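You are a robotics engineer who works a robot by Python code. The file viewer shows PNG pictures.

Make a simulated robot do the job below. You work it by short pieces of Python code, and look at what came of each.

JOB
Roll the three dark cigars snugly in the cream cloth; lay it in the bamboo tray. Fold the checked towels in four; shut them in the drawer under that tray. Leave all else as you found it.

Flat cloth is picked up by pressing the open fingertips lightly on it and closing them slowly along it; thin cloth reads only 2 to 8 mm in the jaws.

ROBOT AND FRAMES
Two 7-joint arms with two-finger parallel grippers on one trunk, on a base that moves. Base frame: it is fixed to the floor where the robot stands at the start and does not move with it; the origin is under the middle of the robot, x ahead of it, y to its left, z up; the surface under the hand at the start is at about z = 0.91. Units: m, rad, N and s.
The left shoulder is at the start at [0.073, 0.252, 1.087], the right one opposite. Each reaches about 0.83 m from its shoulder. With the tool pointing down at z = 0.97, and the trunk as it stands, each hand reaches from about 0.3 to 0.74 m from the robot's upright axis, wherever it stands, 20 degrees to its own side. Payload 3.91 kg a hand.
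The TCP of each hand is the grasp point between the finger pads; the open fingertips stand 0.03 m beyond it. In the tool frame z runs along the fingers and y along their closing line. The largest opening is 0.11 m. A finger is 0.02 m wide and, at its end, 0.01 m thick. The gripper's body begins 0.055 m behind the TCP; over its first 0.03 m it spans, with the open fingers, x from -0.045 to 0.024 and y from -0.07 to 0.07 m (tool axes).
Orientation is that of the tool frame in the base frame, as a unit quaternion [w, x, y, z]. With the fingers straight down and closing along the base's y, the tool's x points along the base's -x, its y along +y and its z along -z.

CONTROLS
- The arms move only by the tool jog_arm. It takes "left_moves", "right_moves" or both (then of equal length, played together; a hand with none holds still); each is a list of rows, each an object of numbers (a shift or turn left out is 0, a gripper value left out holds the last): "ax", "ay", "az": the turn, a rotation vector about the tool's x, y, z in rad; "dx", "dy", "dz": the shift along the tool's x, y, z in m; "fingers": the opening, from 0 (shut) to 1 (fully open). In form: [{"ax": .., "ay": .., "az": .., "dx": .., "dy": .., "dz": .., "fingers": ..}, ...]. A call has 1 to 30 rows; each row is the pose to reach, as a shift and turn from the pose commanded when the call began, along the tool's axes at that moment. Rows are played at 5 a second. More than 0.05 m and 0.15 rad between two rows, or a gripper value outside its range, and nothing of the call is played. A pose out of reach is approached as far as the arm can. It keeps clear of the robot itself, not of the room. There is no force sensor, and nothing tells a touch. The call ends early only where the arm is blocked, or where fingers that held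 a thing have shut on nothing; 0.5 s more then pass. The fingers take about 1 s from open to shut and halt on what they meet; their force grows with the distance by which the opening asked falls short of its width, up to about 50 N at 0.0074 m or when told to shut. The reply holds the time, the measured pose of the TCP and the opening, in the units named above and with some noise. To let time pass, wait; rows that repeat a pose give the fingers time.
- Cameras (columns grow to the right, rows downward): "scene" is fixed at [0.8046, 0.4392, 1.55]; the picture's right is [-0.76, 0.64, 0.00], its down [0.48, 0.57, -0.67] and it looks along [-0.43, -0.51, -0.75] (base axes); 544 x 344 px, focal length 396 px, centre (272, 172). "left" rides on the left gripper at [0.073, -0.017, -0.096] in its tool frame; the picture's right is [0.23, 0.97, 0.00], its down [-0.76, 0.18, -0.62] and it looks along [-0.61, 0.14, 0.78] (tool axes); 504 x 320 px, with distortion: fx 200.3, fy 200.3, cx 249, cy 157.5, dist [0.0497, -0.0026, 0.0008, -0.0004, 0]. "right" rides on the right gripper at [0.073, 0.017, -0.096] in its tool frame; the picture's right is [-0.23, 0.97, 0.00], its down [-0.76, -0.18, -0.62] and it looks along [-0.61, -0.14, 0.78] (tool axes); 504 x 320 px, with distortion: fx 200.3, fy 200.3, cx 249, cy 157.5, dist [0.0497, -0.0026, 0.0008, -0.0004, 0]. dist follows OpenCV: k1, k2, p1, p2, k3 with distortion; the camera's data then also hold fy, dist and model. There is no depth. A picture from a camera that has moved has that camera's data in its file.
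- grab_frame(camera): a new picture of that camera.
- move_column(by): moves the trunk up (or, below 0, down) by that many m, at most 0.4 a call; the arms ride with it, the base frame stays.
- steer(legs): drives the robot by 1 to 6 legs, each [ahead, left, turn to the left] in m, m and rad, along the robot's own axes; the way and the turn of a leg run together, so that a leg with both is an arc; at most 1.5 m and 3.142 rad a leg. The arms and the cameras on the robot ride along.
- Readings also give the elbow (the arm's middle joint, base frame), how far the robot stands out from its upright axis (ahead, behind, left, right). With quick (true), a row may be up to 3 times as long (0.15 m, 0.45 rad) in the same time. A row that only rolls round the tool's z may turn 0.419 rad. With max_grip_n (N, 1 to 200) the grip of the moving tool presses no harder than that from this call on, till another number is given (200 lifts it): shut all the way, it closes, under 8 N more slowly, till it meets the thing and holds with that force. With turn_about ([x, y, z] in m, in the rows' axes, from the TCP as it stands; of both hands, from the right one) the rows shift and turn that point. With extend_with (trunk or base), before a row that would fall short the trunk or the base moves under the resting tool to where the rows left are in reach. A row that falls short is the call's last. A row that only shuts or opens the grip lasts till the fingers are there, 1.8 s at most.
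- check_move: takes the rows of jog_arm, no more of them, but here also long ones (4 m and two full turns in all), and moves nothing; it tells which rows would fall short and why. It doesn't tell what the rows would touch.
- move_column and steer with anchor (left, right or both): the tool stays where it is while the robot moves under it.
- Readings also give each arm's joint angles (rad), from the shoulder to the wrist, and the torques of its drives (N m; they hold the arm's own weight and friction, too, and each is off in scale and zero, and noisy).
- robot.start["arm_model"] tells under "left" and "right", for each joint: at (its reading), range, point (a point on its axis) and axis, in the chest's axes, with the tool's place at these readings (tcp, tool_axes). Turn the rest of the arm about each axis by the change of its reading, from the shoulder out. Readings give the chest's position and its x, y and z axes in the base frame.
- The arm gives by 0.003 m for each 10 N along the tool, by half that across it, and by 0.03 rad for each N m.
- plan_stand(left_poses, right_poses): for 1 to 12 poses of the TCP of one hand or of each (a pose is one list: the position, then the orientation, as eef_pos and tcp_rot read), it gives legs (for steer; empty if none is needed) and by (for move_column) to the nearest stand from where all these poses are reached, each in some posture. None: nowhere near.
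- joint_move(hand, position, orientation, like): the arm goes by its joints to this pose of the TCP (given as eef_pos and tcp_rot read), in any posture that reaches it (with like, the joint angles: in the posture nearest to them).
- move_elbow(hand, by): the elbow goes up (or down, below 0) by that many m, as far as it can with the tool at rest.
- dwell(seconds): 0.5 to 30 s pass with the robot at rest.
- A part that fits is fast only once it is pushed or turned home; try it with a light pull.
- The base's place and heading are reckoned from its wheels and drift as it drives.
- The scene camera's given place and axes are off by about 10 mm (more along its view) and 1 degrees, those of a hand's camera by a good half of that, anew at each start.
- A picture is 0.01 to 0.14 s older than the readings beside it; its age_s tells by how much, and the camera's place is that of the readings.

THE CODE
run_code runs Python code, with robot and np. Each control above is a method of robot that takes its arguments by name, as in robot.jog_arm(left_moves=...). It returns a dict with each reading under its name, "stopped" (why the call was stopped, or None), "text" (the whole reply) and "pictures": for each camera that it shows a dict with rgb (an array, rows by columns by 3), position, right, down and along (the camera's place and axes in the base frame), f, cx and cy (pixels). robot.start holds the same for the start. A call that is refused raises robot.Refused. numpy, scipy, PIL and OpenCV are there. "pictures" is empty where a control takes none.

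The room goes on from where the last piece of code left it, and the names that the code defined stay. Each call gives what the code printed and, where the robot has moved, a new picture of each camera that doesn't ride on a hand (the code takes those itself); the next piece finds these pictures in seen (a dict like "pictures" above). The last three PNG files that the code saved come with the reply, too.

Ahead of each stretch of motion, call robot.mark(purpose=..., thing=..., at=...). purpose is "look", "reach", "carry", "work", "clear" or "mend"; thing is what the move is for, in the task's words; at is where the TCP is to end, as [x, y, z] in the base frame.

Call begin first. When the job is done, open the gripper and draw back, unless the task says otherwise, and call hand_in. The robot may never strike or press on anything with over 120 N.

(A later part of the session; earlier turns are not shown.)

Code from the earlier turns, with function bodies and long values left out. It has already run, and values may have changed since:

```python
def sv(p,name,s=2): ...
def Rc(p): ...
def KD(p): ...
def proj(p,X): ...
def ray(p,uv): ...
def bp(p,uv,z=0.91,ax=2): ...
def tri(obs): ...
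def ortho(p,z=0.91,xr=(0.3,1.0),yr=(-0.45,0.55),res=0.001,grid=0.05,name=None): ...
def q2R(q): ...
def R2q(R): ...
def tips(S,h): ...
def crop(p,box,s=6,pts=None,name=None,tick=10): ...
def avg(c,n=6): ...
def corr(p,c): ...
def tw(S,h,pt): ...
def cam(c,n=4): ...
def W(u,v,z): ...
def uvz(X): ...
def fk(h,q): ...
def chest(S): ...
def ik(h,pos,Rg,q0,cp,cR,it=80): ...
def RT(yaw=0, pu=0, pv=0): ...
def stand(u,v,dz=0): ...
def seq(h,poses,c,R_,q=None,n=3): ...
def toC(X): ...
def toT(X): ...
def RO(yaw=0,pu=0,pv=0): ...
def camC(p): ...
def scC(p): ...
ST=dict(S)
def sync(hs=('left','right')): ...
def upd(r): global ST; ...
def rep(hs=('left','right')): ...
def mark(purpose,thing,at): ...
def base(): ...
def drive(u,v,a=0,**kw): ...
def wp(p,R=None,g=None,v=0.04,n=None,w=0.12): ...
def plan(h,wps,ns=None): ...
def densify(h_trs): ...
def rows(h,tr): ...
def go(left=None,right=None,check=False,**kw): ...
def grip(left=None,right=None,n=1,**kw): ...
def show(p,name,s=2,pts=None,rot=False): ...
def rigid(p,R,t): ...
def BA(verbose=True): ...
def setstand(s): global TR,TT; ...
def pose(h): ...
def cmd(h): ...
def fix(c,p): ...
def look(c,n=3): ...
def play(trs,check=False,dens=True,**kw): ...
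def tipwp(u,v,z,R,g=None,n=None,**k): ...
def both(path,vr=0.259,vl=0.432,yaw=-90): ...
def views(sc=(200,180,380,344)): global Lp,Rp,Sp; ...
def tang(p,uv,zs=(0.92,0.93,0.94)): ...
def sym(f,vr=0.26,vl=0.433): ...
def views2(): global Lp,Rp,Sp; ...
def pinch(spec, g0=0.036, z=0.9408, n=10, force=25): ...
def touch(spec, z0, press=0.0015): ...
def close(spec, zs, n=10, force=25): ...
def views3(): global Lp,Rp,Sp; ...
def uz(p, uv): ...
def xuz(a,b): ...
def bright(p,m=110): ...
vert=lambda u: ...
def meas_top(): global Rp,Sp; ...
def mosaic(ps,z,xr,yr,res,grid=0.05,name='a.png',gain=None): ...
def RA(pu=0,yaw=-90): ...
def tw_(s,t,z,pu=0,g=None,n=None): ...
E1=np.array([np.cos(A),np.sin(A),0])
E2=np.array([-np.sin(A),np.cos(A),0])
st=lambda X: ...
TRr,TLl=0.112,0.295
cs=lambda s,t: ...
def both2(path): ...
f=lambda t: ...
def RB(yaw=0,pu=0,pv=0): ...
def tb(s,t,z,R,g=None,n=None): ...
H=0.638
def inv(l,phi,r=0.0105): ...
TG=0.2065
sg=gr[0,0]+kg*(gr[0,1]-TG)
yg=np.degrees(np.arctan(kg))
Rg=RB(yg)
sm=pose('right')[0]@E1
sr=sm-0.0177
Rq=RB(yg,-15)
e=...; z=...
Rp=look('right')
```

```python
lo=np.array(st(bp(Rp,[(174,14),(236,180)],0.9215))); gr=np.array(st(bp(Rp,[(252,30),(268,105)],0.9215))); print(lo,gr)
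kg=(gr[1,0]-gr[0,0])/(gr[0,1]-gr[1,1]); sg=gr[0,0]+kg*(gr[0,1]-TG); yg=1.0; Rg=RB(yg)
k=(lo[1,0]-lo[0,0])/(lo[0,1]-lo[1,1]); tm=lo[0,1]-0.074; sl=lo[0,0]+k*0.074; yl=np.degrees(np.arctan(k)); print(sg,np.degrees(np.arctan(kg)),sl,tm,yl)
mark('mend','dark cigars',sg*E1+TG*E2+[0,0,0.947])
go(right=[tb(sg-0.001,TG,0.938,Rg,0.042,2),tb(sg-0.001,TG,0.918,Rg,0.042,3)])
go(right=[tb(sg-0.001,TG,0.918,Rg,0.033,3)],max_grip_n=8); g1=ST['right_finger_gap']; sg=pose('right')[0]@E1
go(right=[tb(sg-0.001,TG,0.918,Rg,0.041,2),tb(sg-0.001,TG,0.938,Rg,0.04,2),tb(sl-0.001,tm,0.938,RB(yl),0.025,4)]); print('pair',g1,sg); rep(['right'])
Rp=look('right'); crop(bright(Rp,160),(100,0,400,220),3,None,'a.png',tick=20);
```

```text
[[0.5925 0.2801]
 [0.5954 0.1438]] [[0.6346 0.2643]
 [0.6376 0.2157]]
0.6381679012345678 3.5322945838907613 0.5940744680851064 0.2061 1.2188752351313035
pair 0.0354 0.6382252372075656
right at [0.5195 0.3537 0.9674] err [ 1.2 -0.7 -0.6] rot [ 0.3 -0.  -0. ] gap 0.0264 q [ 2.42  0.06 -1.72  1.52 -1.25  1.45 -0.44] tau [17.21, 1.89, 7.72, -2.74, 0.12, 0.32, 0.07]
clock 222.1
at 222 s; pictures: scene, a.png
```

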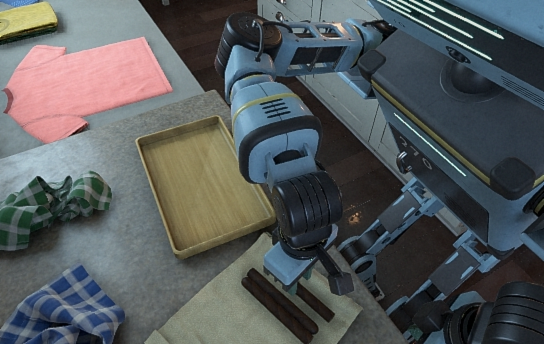

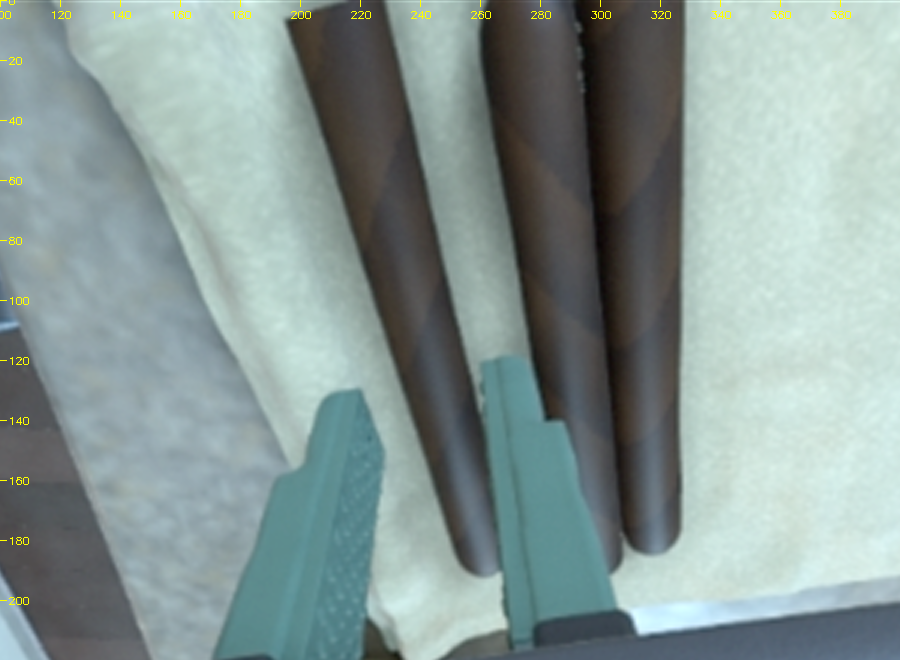

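```python
gr=np.array(st(bp(Rp,[(293,20),(300,110),(306,170)],0.9215))); print(gr); kg=np.polyfit(gr[:,1],gr[:,0],1); sg2=np.polyval(kg,TG); yg=-np.degrees(np.arctan(kg[0])); print(sg2,yg)
sgp=0.5*(sg+sg2); Rg=RB(np.clip(yg,0.5,2.0))
go(right=[tb(sl-0.001,tm,0.9192,RB(yl),0.025,3),tb(sl-0.001,tm,0.9192,RB(yl),0.014,2),tb(sl-0.001,tm,0.9192,RB(yl),0.014,2)]); z_p=pose('right')[0][2]; print(ST['right_finger_gap'],z_p)
assert 0.015<ST['right_finger_gap']<0.02
mark('carry','dark cigar',sgp*E1+TG*E2+[0,0,0.964])
go(right=[tb(sl,tm,0.94,RB(yl),None,2),tb(sgp-0.002,TG,0.944,Rg,None,3),tb(sgp-0.001,TG,0.9345,Rg,None,4)]); rep(['right']); print(pose('right')[0]@E1,pose('right')[0][2]-z_p)
Rp=look('right'); Lp=look('left'); crop(bright(Rp,160),(100,0,400,220),2,None,'a.png',tick=20); crop(Lp,(250,110,370,200),6,None,'b.png');
```

```text
[[0.6344 0.2644]
 [0.6361 0.21  ]
 [0.6387 0.15  ]]
0.6364615532770862 2.1582090863647334
0.0177 0.9485253657295113
right at [0.5609 0.3659 0.9645] err [ 1.  -0.2  0. ] rot [ 0.  -0.2  0.2] gap 0.0177 q [ 2.38 -0.02 -1.73  1.31 -1.27  1.49 -0.59] tau [17.57, 2.97, 6.9, -1.58, -0.11, 0.11, 0.16]
clock 226.4
0.6372280488552302 0.016000000000000014
at 226 s; pictures: scene, a.png, b.png
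```

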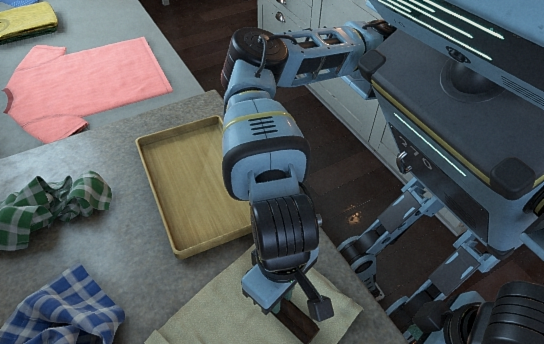

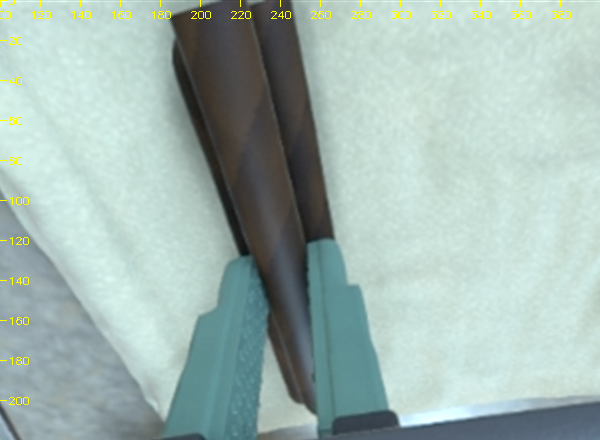

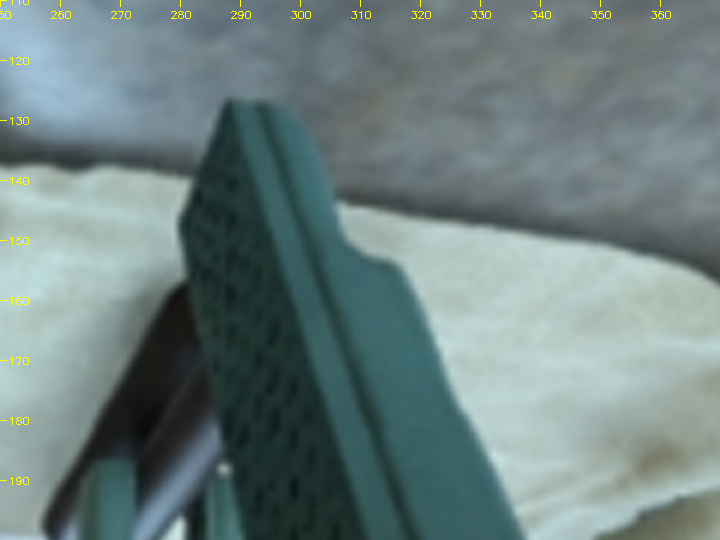

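```python
grip(right=0.024)
mark('reach','cream cloth',0.563*E1+TRr*E2+[0,0,0.965])
wr=[tb(sgp-0.001,TG,0.96,Rg,0.026,3),tb(0.59,0.14,0.962,RB(1.5),0.034,3),tb(0.564,TRr,0.937,RB(1.5),0.034,3)]
wl=[tb(0.565,0.38,0.968,RB(0,0,19),0.034,3),tb(0.56,0.32,0.955,RB(1,0,7),0.034,3),tb(0.557,TLl,0.937,RB(1.5),0.034,3)]
go(left=wl,right=wr,max_grip_n=25); rep()
Rp=look('right'); Lp=look('left'); crop(bright(Rp,160),(120,0,420,200),2,None,'a.png',tick=20); crop(Lp,(160,40,400,210),3,None,'b.png',tick=20);
```

```text
left at [0.4604 0.4312 0.9679] err [0.2 0.5 0.9] rot [-0.1  0.2 -0.1] gap 0.0336 q [ 2.52  0.68 -1.8   2.15  1.86 -1.42  0.13] tau [13.93, -2.13, 7.34, -1.73, -0.08, 0.16, 0.01]
right at [0.516  0.2557 0.967 ] err [ 1.  -0.3  0. ] rot [-0.1 -0.1  0. ] gap 0.0339 q [ 2.44  0.35 -1.74  1.78 -1.28  1.46 -0.47] tau [17.14, 0.62, 7.5, -2.46, 0.04, 0.4, 0.09]
clock 229.4
at 229 s; pictures: scene, a.png, b.png
```

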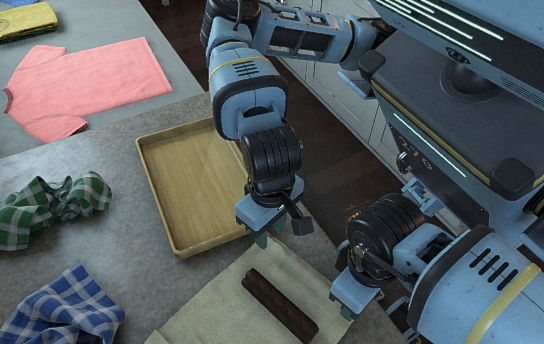

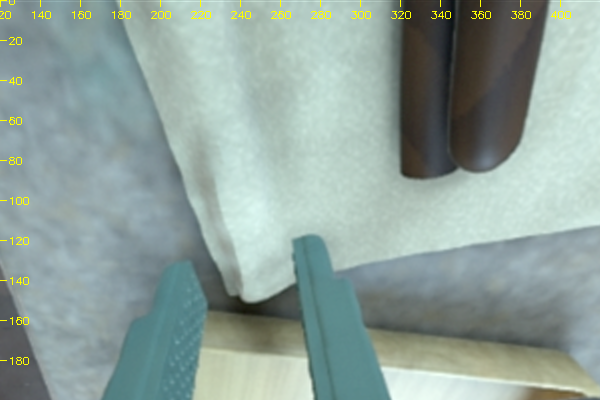

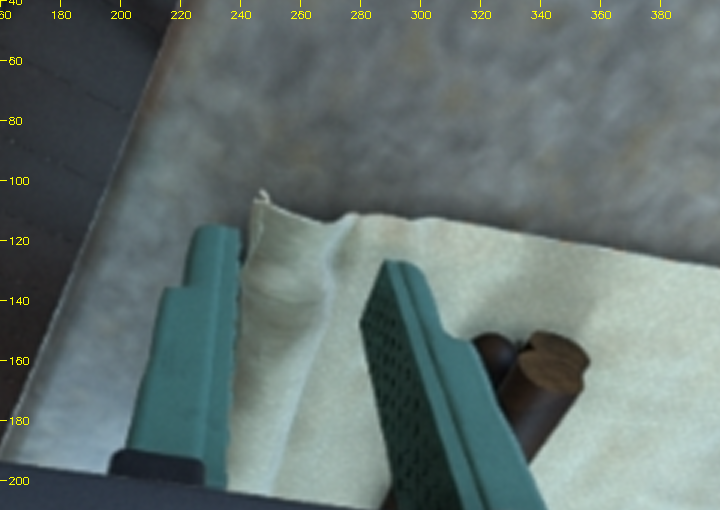

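```python
eR=st(bp(Rp,[(222,120)],0.914))[0]; eL=st(bp(Lp,[(242,120)],0.914))[0]; print(eR,eL,st(bp(Rp,[(320,10),(320,80)],0.9215)))
sR=eR[0]+0.015; sL=eL[0]+0.015
mark('work','cream cloth',(sR+0.013)*E1+TRr*E2+[0,0,0.941])
go(right=[tb(sR,TRr,0.917,RB(1.5),0.034,3)],left=[tb(sL,TLl,0.917,RB(1.5),0.034,3)])
zs=touch({'right':(cs(sR,TRr),RB(1.5),0.034),'left':(cs(sL,TLl),RB(1.5),0.034)},{'right':0.9408,'left':0.9405})
close({h:0.013*E1[:2] for h in('right','left')},zs,n=8)
assert min(ST['left_finger_gap'],ST['right_finger_gap'])>0.001
aR=0.628+0.003; aL=0.628-0.003; lRr=aR-(sR+0.015); lLl=aL-(sL+0.015); print(lRr,lLl)
def fl(a,l,t):
    d=l-0.052
    return [tb(a-l+0.002,t,0.928,RB(1.5),None,2),tb(a-0.038-0.7*d,t,0.946+0.7*d,RB(1.5),None,2),tb(a-0.011,t,0.959+d,RB(1.5,6),None,3),tb(a+0.012+0.5*d,t,0.956+0.6*d,RB(1.5,15),None,3),tb(a+0.022+d,t,0.946,RB(1.5,23),None,3)]
wr=fl(aR,lRr,TRr); wl=fl(aL,lLl,TLl)
r=go(left=wl,right=wr,check=True)
if 'every row' in r['text']:
    go(left=wl,right=wr); rep()
    Rp=look('right'); Lp=look('left'); crop(bright(Rp,160),(120,0,340,200),3,None,'a.png',tick=20); crop(Lp,(180,50,340,210),3,None,'b.png',tick=20)
```

```text
[0.5476, 0.1164] [0.5436, 0.2897] [[0.6191, 0.172], [0.6204, 0.1349]]
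right cmd 0.9408 give 1.5 mm
left cmd 0.9405 give 1.7 mm
right at [0.5268 0.2592 0.9424] err [0.7 0.2 1.6] rot [-0.2 -0.  -0.1] gap 0.0023 q [ 2.38  0.32 -1.76  1.75 -1.33  1.43 -0.48] tau [15.89, 0.18, 6.35, -1.74, -0.27, 0.17, -0.01]
left at [0.4736 0.4352 0.9421] err [-0.6  0.6  1.4] rot [-0.1  0.2 -0. ] gap 0.0026 q [ 2.47  0.68 -1.85  2.12  1.79 -1.39  0.11] tau [13.72, -1.71, 6.32, -1.59, -0.08, 0.01, -0.01]
clock 233.7
0.0534 0.0514
13 rows: every row is in reach
left at [0.5582 0.4574 0.9741] err [0.4 0.1 0.4] rot [-0.2  0.6 -0.2] gap 0.0026 q [ 2.37  0.57 -1.79  1.49  2.17 -1.68 -0.38] tau [19.07, -1.61, 7.69, -1.26, 0.33, 0.02, 0.07]
right at [0.6144 0.2824 0.9736] err [ 0.9 -0.3  0. ] rot [-0.2 -0.2  0.2] gap 0.0023 q [ 2.29 -0.09 -1.76  0.73 -1.09  1.92 -1.03] tau [21.69, 2.15, 4.25, -1.94, 0.12, 0.51, 0.03]
clock 236.8
at 237 s; pictures: scene, a.png, b.png
```

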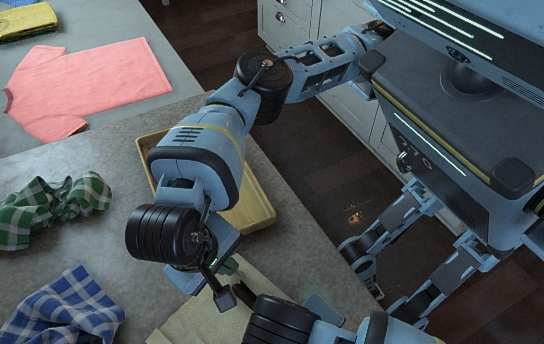

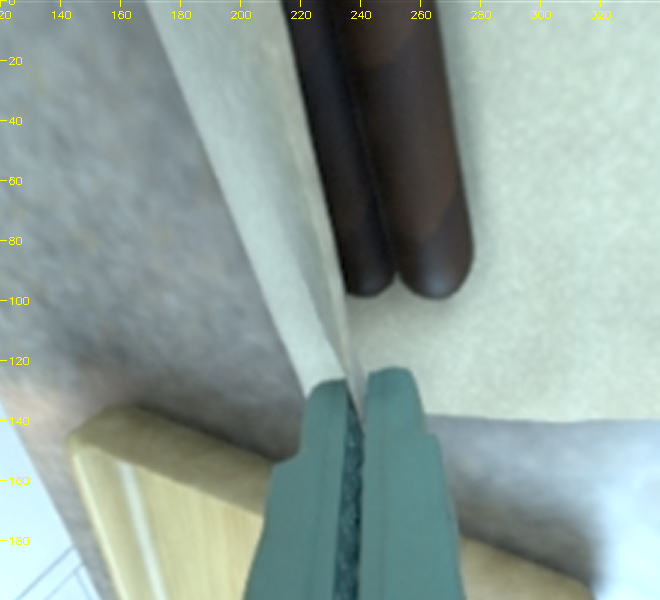

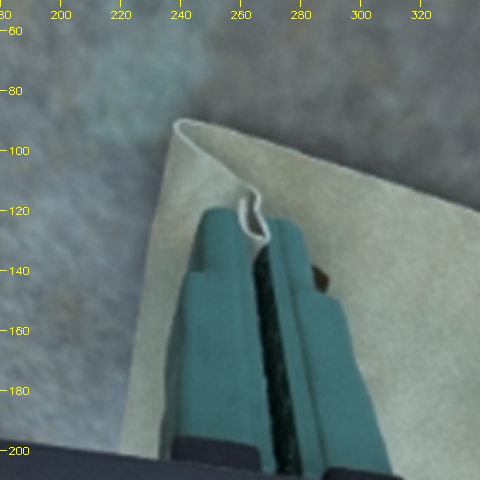

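```python
for z in(0.9215,0.937): print(z,st(bp(Rp,[(250,20),(265,85),(228,40),(242,88),(266,10),(277,83)],z)),'rear',st(bp(Rp,[(168,2),(205,90)],z)))
Sp=look('scene'); crop(Sp,(200,240,330,344),5,None,'c.png',tick=20);
```

```text
0.9215 [[0.6632, 0.1749], [0.6666, 0.1382], [0.6465, 0.1672], [0.6489, 0.137], [0.6731, 0.1778], [0.6751, 0.1391]] rear [[0.6117, 0.1911], [0.6166, 0.1367]]
0.937 [[0.6697, 0.1763], [0.6727, 0.1441], [0.6551, 0.1696], [0.6572, 0.143], [0.6784, 0.1788], [0.6802, 0.1448]] rear [[0.6245, 0.1906], [0.6288, 0.1428]]
at 237 s; pictures: c.png
```

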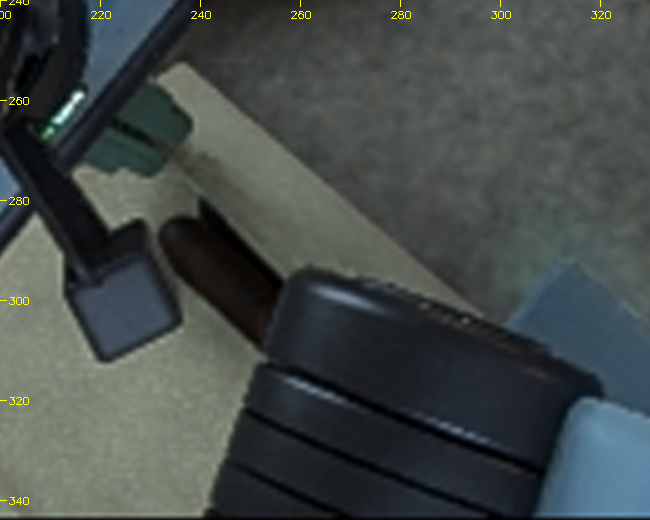

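```python
rep()
ps=look('scene'); pl=look('left'); pr=look('right')
show(ps,'s.png',2); show(pl,'l.png',2); show(pr,'r.png',2)
import inspect
print(H)
```

```text
left at [0.5582 0.4574 0.9741] err [0.4 0.1 0.4] rot [-0.2  0.6 -0.2] gap 0.0026 q [ 2.37  0.57 -1.79  1.49  2.17 -1.68 -0.38] tau [19.07, -1.61, 7.69, -1.26, 0.33, 0.02, 0.07]
right at [0.6144 0.2824 0.9736] err [ 0.9 -0.3  0. ] rot [-0.2 -0.2  0.2] gap 0.0023 q [ 2.29 -0.09 -1.76  0.73 -1.09  1.92 -1.03] tau [21.69, 2.15, 4.25, -1.94, 0.12, 0.51, 0.03]
clock 236.8
0.638
at 237 s; pictures: s.png, l.png, r.png
```

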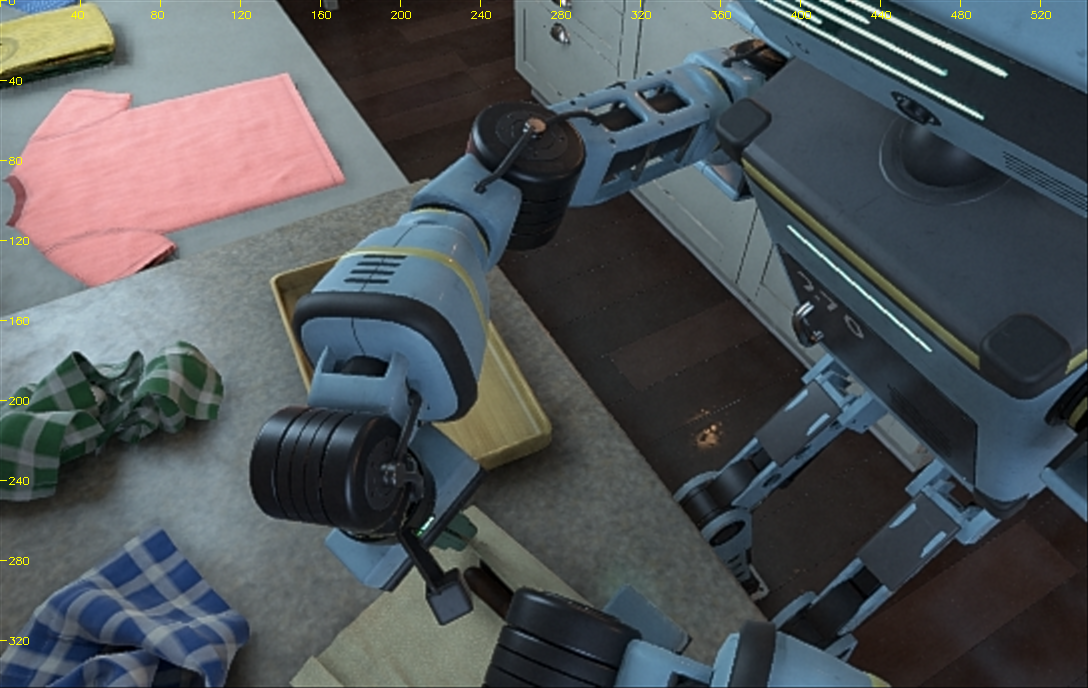

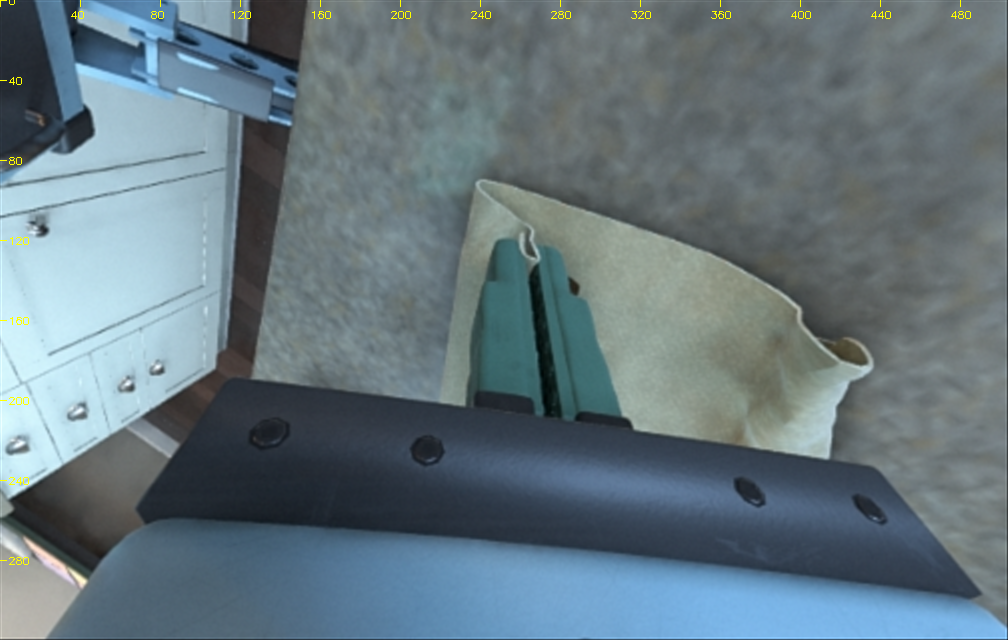

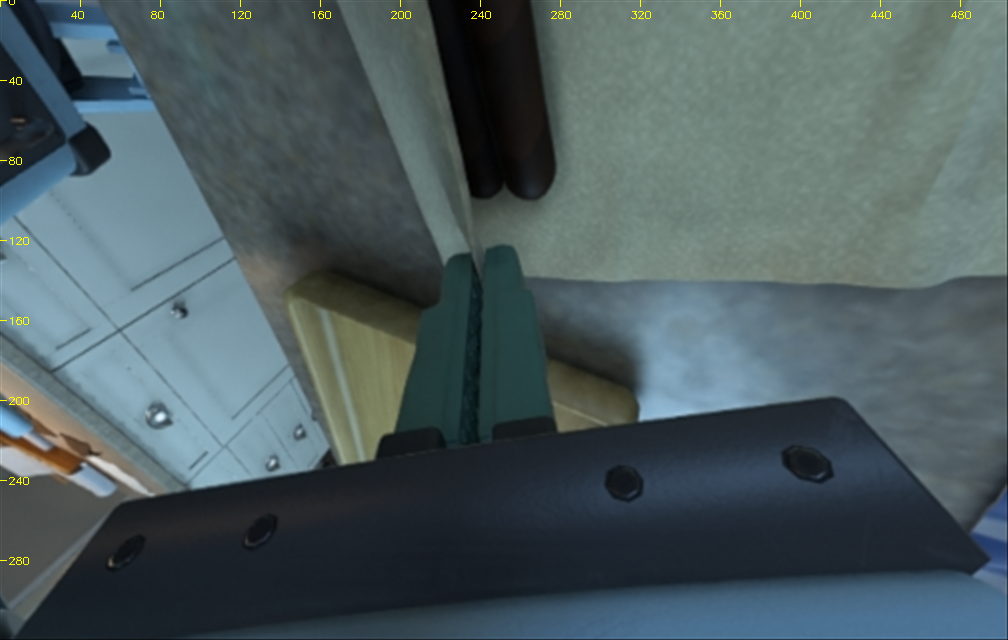

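```python
print('fold left',st(bp(pl,[[240,91]],0.915)),st(bp(pl,[[240,91]],0.922)))
print('left edge',st(bp(pl,[[260,93],[300,105],[340,122],[380,140],[398,152],[425,170],[436,178],[417,215]],0.913)))
print('right edge',st(bp(pr,[[265,138],[340,141],[400,142],[460,144],[490,138]],0.913)))
print('cig',st(bp(pr,[[266,98],[243,98],[277,85],[252,85],[267,0]],0.9215)))
print('rear sil',st(bp(pr,[[170,0],[195,70],[215,125]],0.925)))
print('scene',st(bp(ps,[[236,254],[260,278],[287,308]],0.918)), st(bp(ps,[[236,285]],0.9215)))
for h in('left','right'):
    p,R=pose(h); print(h,st(np.array([p+0.03*R[:,2]])),(p+0.03*R[:,2])[2])
crop(pl,(200,70,330,170),8,name='l.png'); crop(pr,(150,0,330,160),6,name='r.png'); crop(ps,(140,230,320,344),6,name='s.png')
```

```text
fold left [[0.6117, 0.306]] [[0.6143, 0.3088]]
left edge [[0.6284, 0.3101], [0.6625, 0.3132], [0.6953, 0.3122], [0.726, 0.3105], [0.7408, 0.307], [0.7625, 0.3018], [0.7715, 0.2992], [0.7839, 0.2638]]
right edge [[0.6563, 0.0884], [0.7162, 0.0896], [0.7517, 0.0913], [0.7796, 0.0919], [0.7896, 0.0968]]
cig [[0.6662, 0.1291], [0.6482, 0.1296], [0.6752, 0.1379], [0.6573, 0.1388], [0.6745, 0.1818]]
rear sil [[0.6168, 0.1917], [0.6169, 0.1529], [0.6176, 0.1075]]
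scene [[0.6239, 0.0867], [0.6251, 0.1501], [0.6301, 0.2187]] [[0.6638, 0.1322]]
left [[0.6466, 0.295]] 0.9465696358873036
right [[0.6553, 0.1113]] 0.9459813788151381
at 237 s; pictures: l.png, r.png, s.png
```

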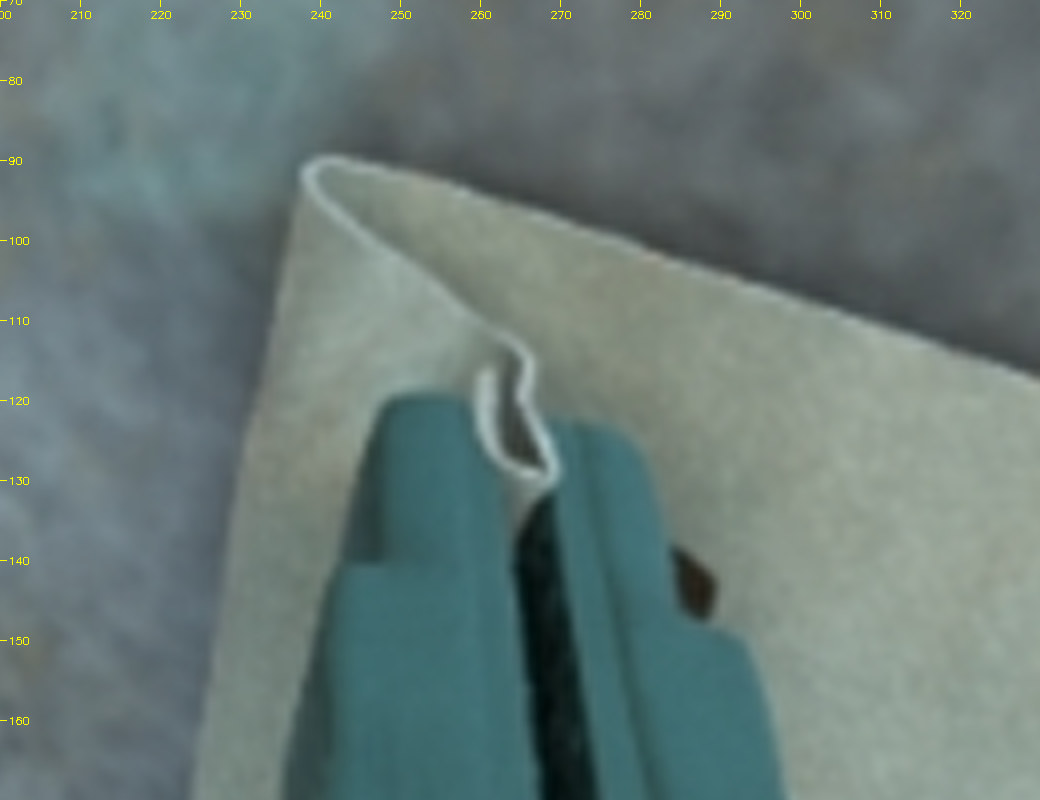

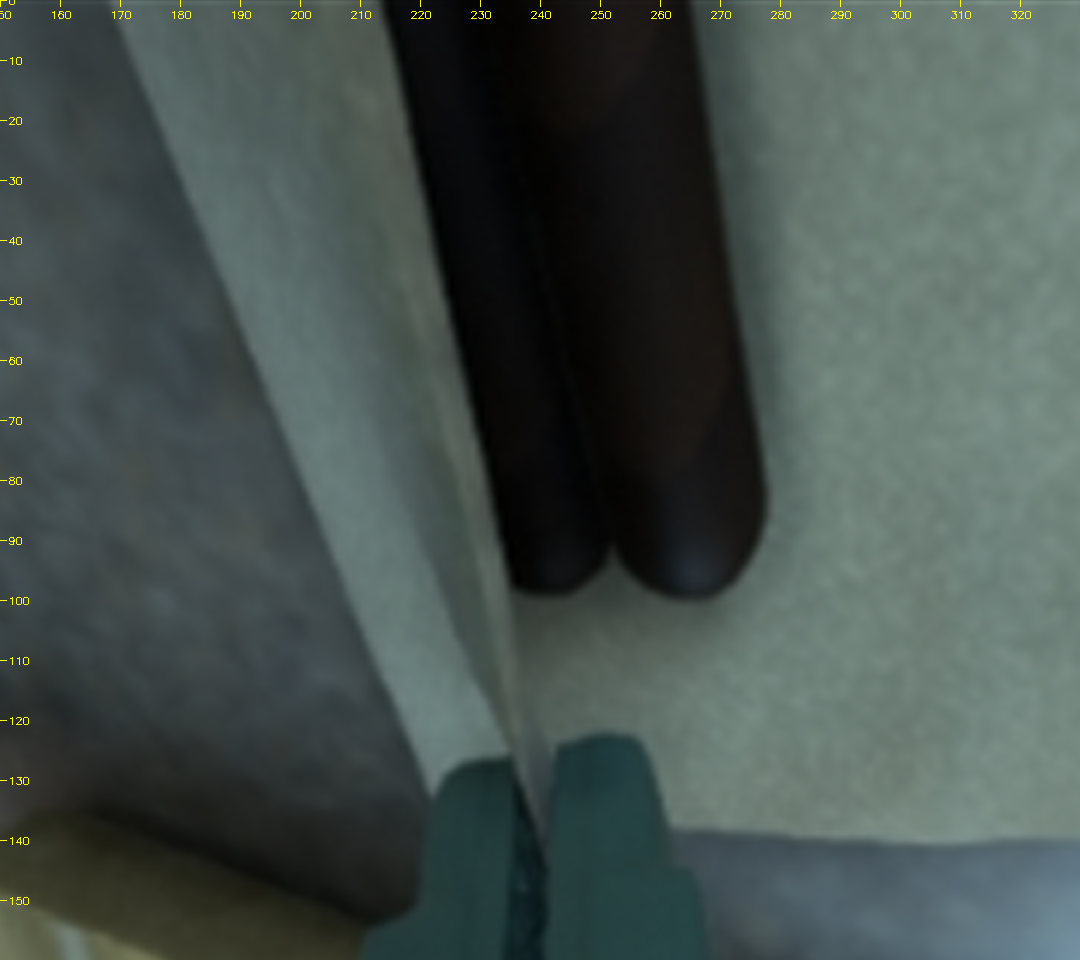

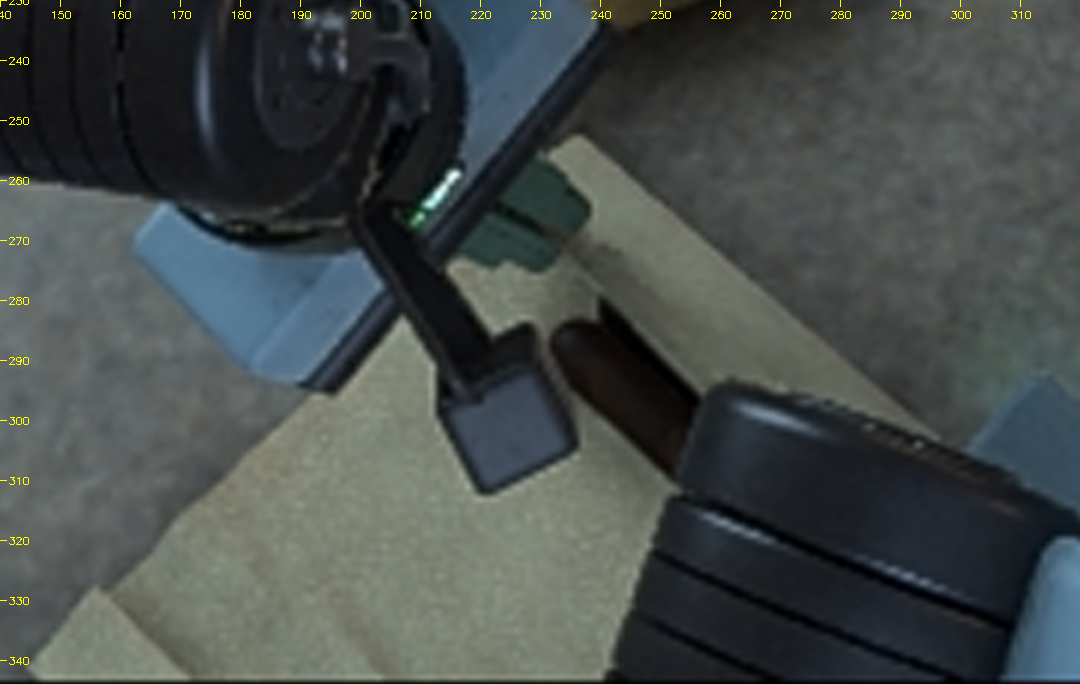

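```python
mark('work','cream cloth',[*cs(0.675,0.2),0.96])
R1=RB(1.5,28)
r=go(left=[tb(0.655,TLl,0.936,R1,0,4)],right=[tb(0.662,TRr,0.936,R1,0,4)],check=True); print(r['text'][:200])
go(left=[tb(0.655,TLl,0.936,R1,0,4)],right=[tb(0.662,TRr,0.936,R1,0,4)])
pl=look('left'); pr=look('right')
crop(pl,(180,50,380,200),5,name='l.png'); crop(pr,(130,0,350,170),5,name='r.png')
print('cig',rep())
```

```text
4 rows: every row is in reach
every row is in reach
left at [0.5681 0.4607 0.963 ] err [-0.2  0.6  0.5] rot [-0.1  0.1 -0.1] gap 0.0026 q [ 2.32  0.54 -1.79  1.38  2.21 -1.73 -0.44] tau [19.65, -0.95, 7.79, -0.86, 0.35, -0.04, 0.03]
right at [0.6224 0.2844 0.9642] err [-0.6 -0.9  1.7] rot [ 0.4 -0.9  0.2] gap 0.0023 q [ 2.24 -0.23 -1.79  0.42 -1.11  2.03 -1.19] tau [21.54, 1.81, 2.1, -2.05, 0.03, 0.6, 0.04]
clock 238.2
cig None
at 238 s; pictures: scene, l.png, r.png
```

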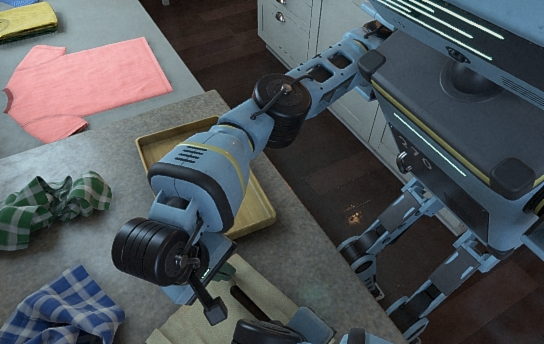

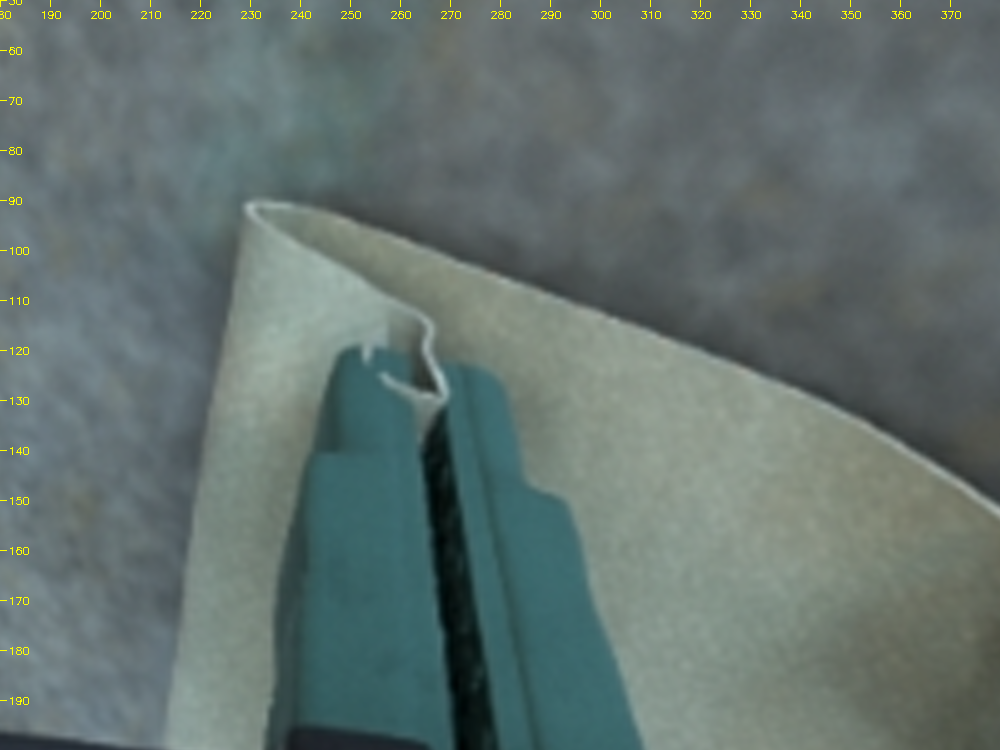

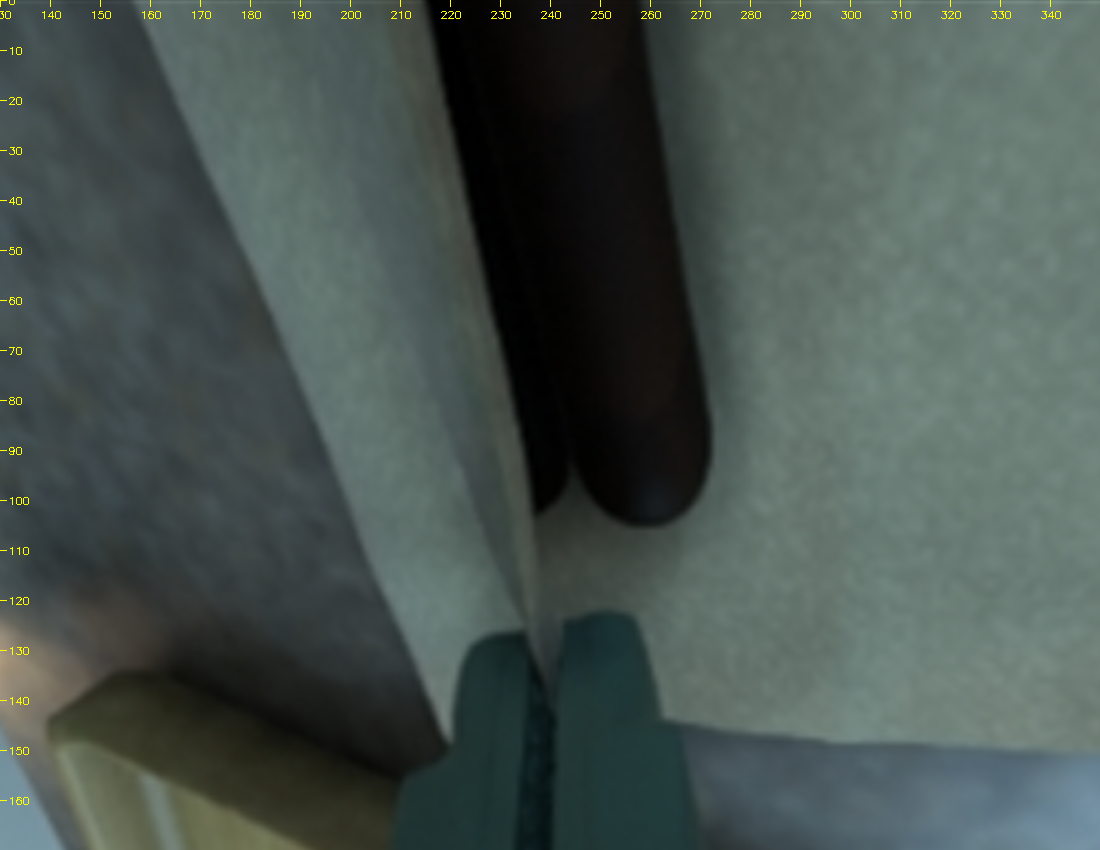

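```python
print('fold left',st(bp(pl,[[230,92]],0.918)),st(bp(pl,[[230,92]],0.922)))
print('cig',st(bp(pr,[[259,104],[272,88],[244,90],[258,0]],0.9215)))
print('rear sil',st(bp(pr,[[157,0],[186,70],[208,125]],0.925)))
ps=look('scene'); crop(ps,(140,230,320,344),6,name='s.png')
print(st(bp(ps,[[236,254],[260,278],[287,308]],0.918)))
print(base())
```

```text
fold left [[0.6138, 0.3063]] [[0.6159, 0.308]]
cig [[0.669, 0.1291], [0.6799, 0.1399], [0.6596, 0.1389], [0.6781, 0.183]]
rear sil [[0.6167, 0.193], [0.6185, 0.1549], [0.6198, 0.1108]]
[[0.6239, 0.0867], [0.6251, 0.1501], [0.6301, 0.2187]]
(np.float64(0.052093544044184606), np.float64(0.2950269695849116), np.float64(-0.008716169621428127))
at 238 s; pictures: s.png
```

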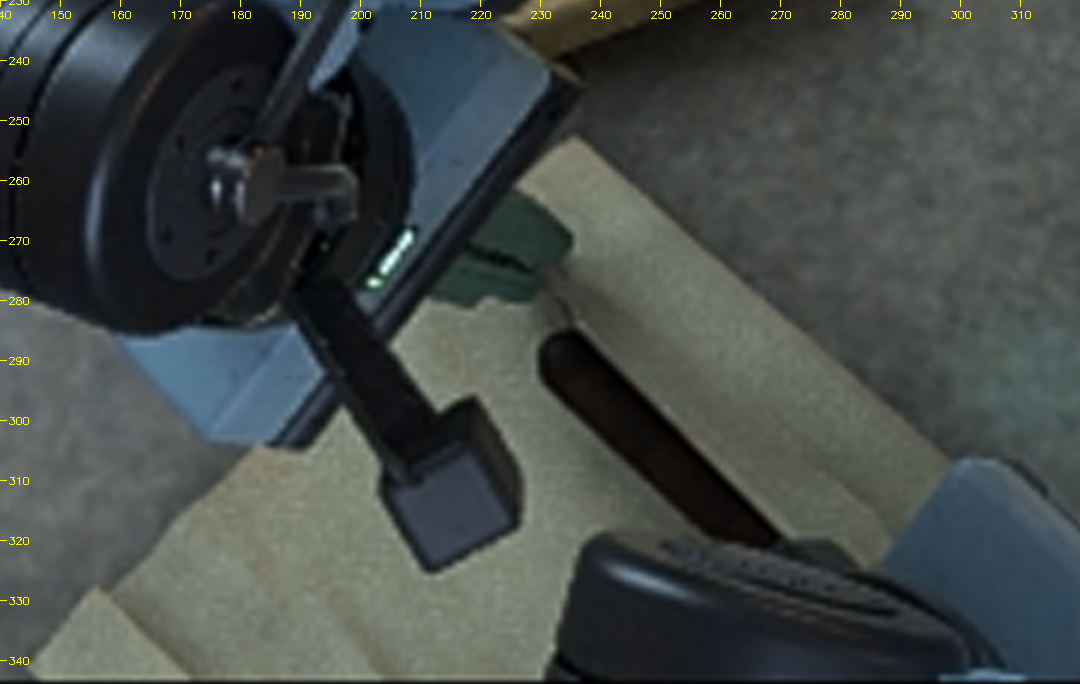

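```python
R1=RB(1.5,22)
L=[tb(0.669,TLl,0.935,R1,0,5)]; Rr=[tb(0.675,TRr,0.935,R1,0,5)]
r=go(left=L,right=Rr,check=True); print(r['text'][:200])
if 'every row' in r['text']:
    go(left=L,right=Rr)
pl=look('left'); pr=look('right'); ps=look('scene')
crop(pl,(180,50,380,200),5,name='l.png'); crop(pr,(130,0,350,170),5,name='r.png'); crop(ps,(140,230,320,344),6,name='s.png')
rep()
```

```text
5 rows: every row is in reach
every row is in reach
left at [0.5791 0.4632 0.964 ] err [0.1 0.2 1.1] rot [-0.1  0.3 -0.1] gap 0.0026 q [ 2.34  0.55 -1.79  1.41  2.13 -1.69 -0.44] tau [18.7, -1.06, 7.44, -1.42, 0.33, -0.05, -0.01]
right at [0.6327 0.2872 0.9651] err [-0.2 -0.8  2.3] rot [ 0.5 -0.8  0.1] gap 0.0023 q [ 2.29 -0.17 -1.85  0.56 -1.05  1.89 -1.14] tau [21.18, 0.97, 3.58, -2.23, 0.1, 0.67, 0.09]
clock 239.7
at 240 s; pictures: scene, l.png, r.png, s.png
```

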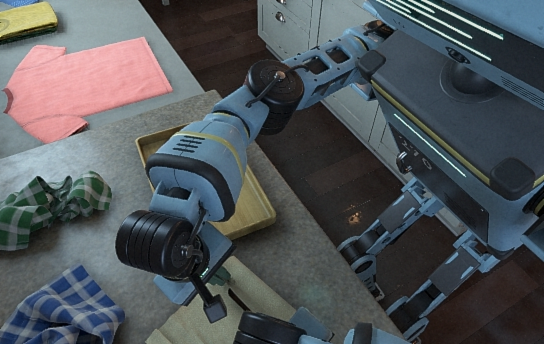

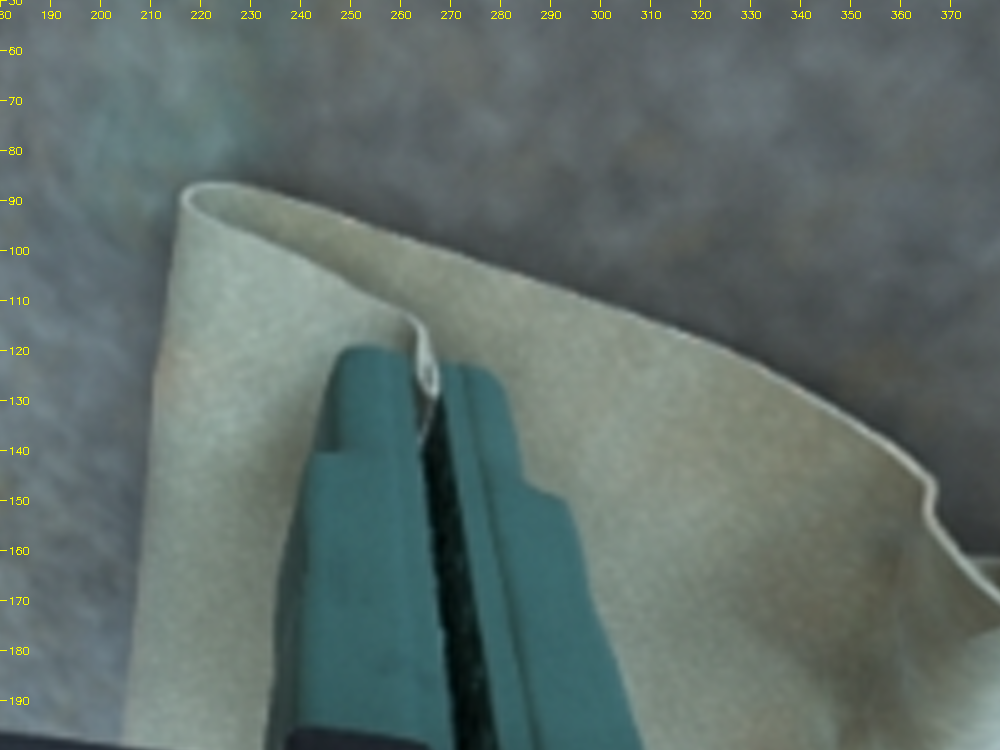

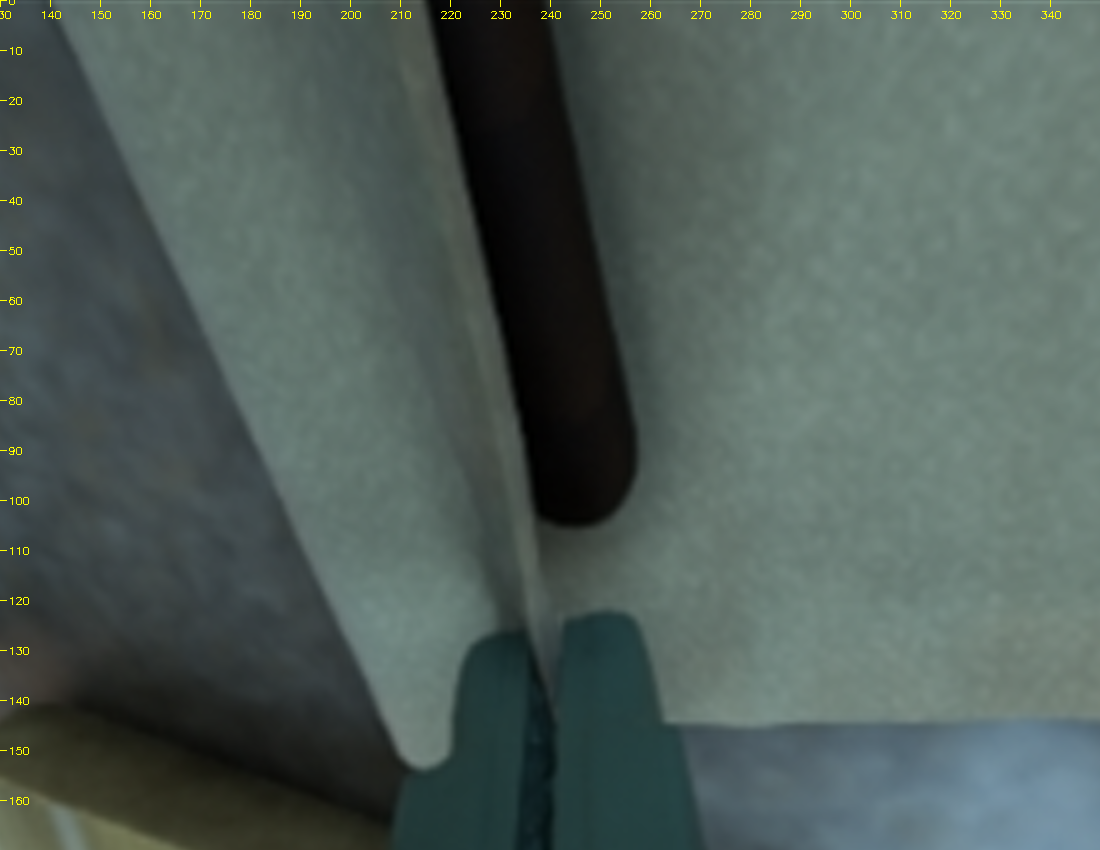

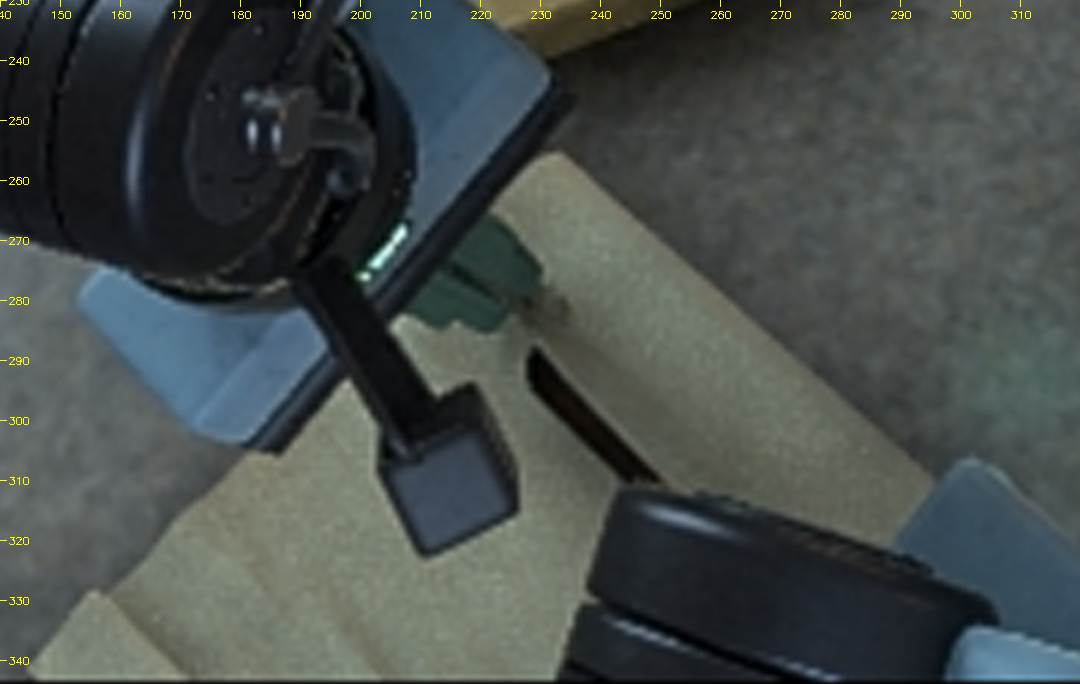

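```python
print('cig',st(bp(pr,[[245,104],[257,90],[240,0]],0.9215)))
print('rear sil',st(bp(pr,[[142,0],[175,70],[198,125]],0.923)))
print('fold left',st(bp(pl,[[217,90]],0.918)))
path=[(0.688,0.9345,18),(0.698,0.931,14),(0.704,0.925,11)]
L=[tb(s-0.005,TLl,z,RB(1.5,a),0,4) for s,z,a in path]; Rr=[tb(s,TRr,z,RB(1.5,a),0,4) for s,z,a in path]
r=go(left=L,right=Rr,check=True); print(r['text'][:200])
if 'every row' in r['text']:
    go(left=L,right=Rr)
pl=look('left'); pr=look('right'); ps=look('scene')
crop(pl,(180,50,380,200),5,name='l.png'); crop(pr,(110,0,330,170),5,name='r.png'); crop(ps,(140,230,320,344),6,name='s.png')
rep()
```

```text
cig [[0.673, 0.1291], [0.6838, 0.1385], [0.6828, 0.1847]]
rear sil [[0.6232, 0.1946], [0.626, 0.1563], [0.6265, 0.1123]]
fold left [[0.6205, 0.3052]]
12 rows: every row is in reach
every row is in reach
left at [0.603  0.4705 0.9548] err [0.3 1.  0.3] rot [-0.3  0.3 -0.1] gap 0.0026 q [ 2.37  0.56 -1.82  1.46  1.98 -1.57 -0.42] tau [18.58, -1.86, 7.8, -1.71, 0.17, -0.04, 0.01]
right at [0.6547 0.2931 0.9572] err [-0.9 -1.1  2.8] rot [ 0.5 -1.4  0.1] gap 0.0023 q [ 2.32 -0.09 -1.85  0.74 -1.12  1.68 -1.08] tau [21.37, 1.05, 4.57, -3.22, 0.09, 0.48, -0.03]
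clock 242.5
at 242 s; pictures: scene, l.png, r.png, s.png
```

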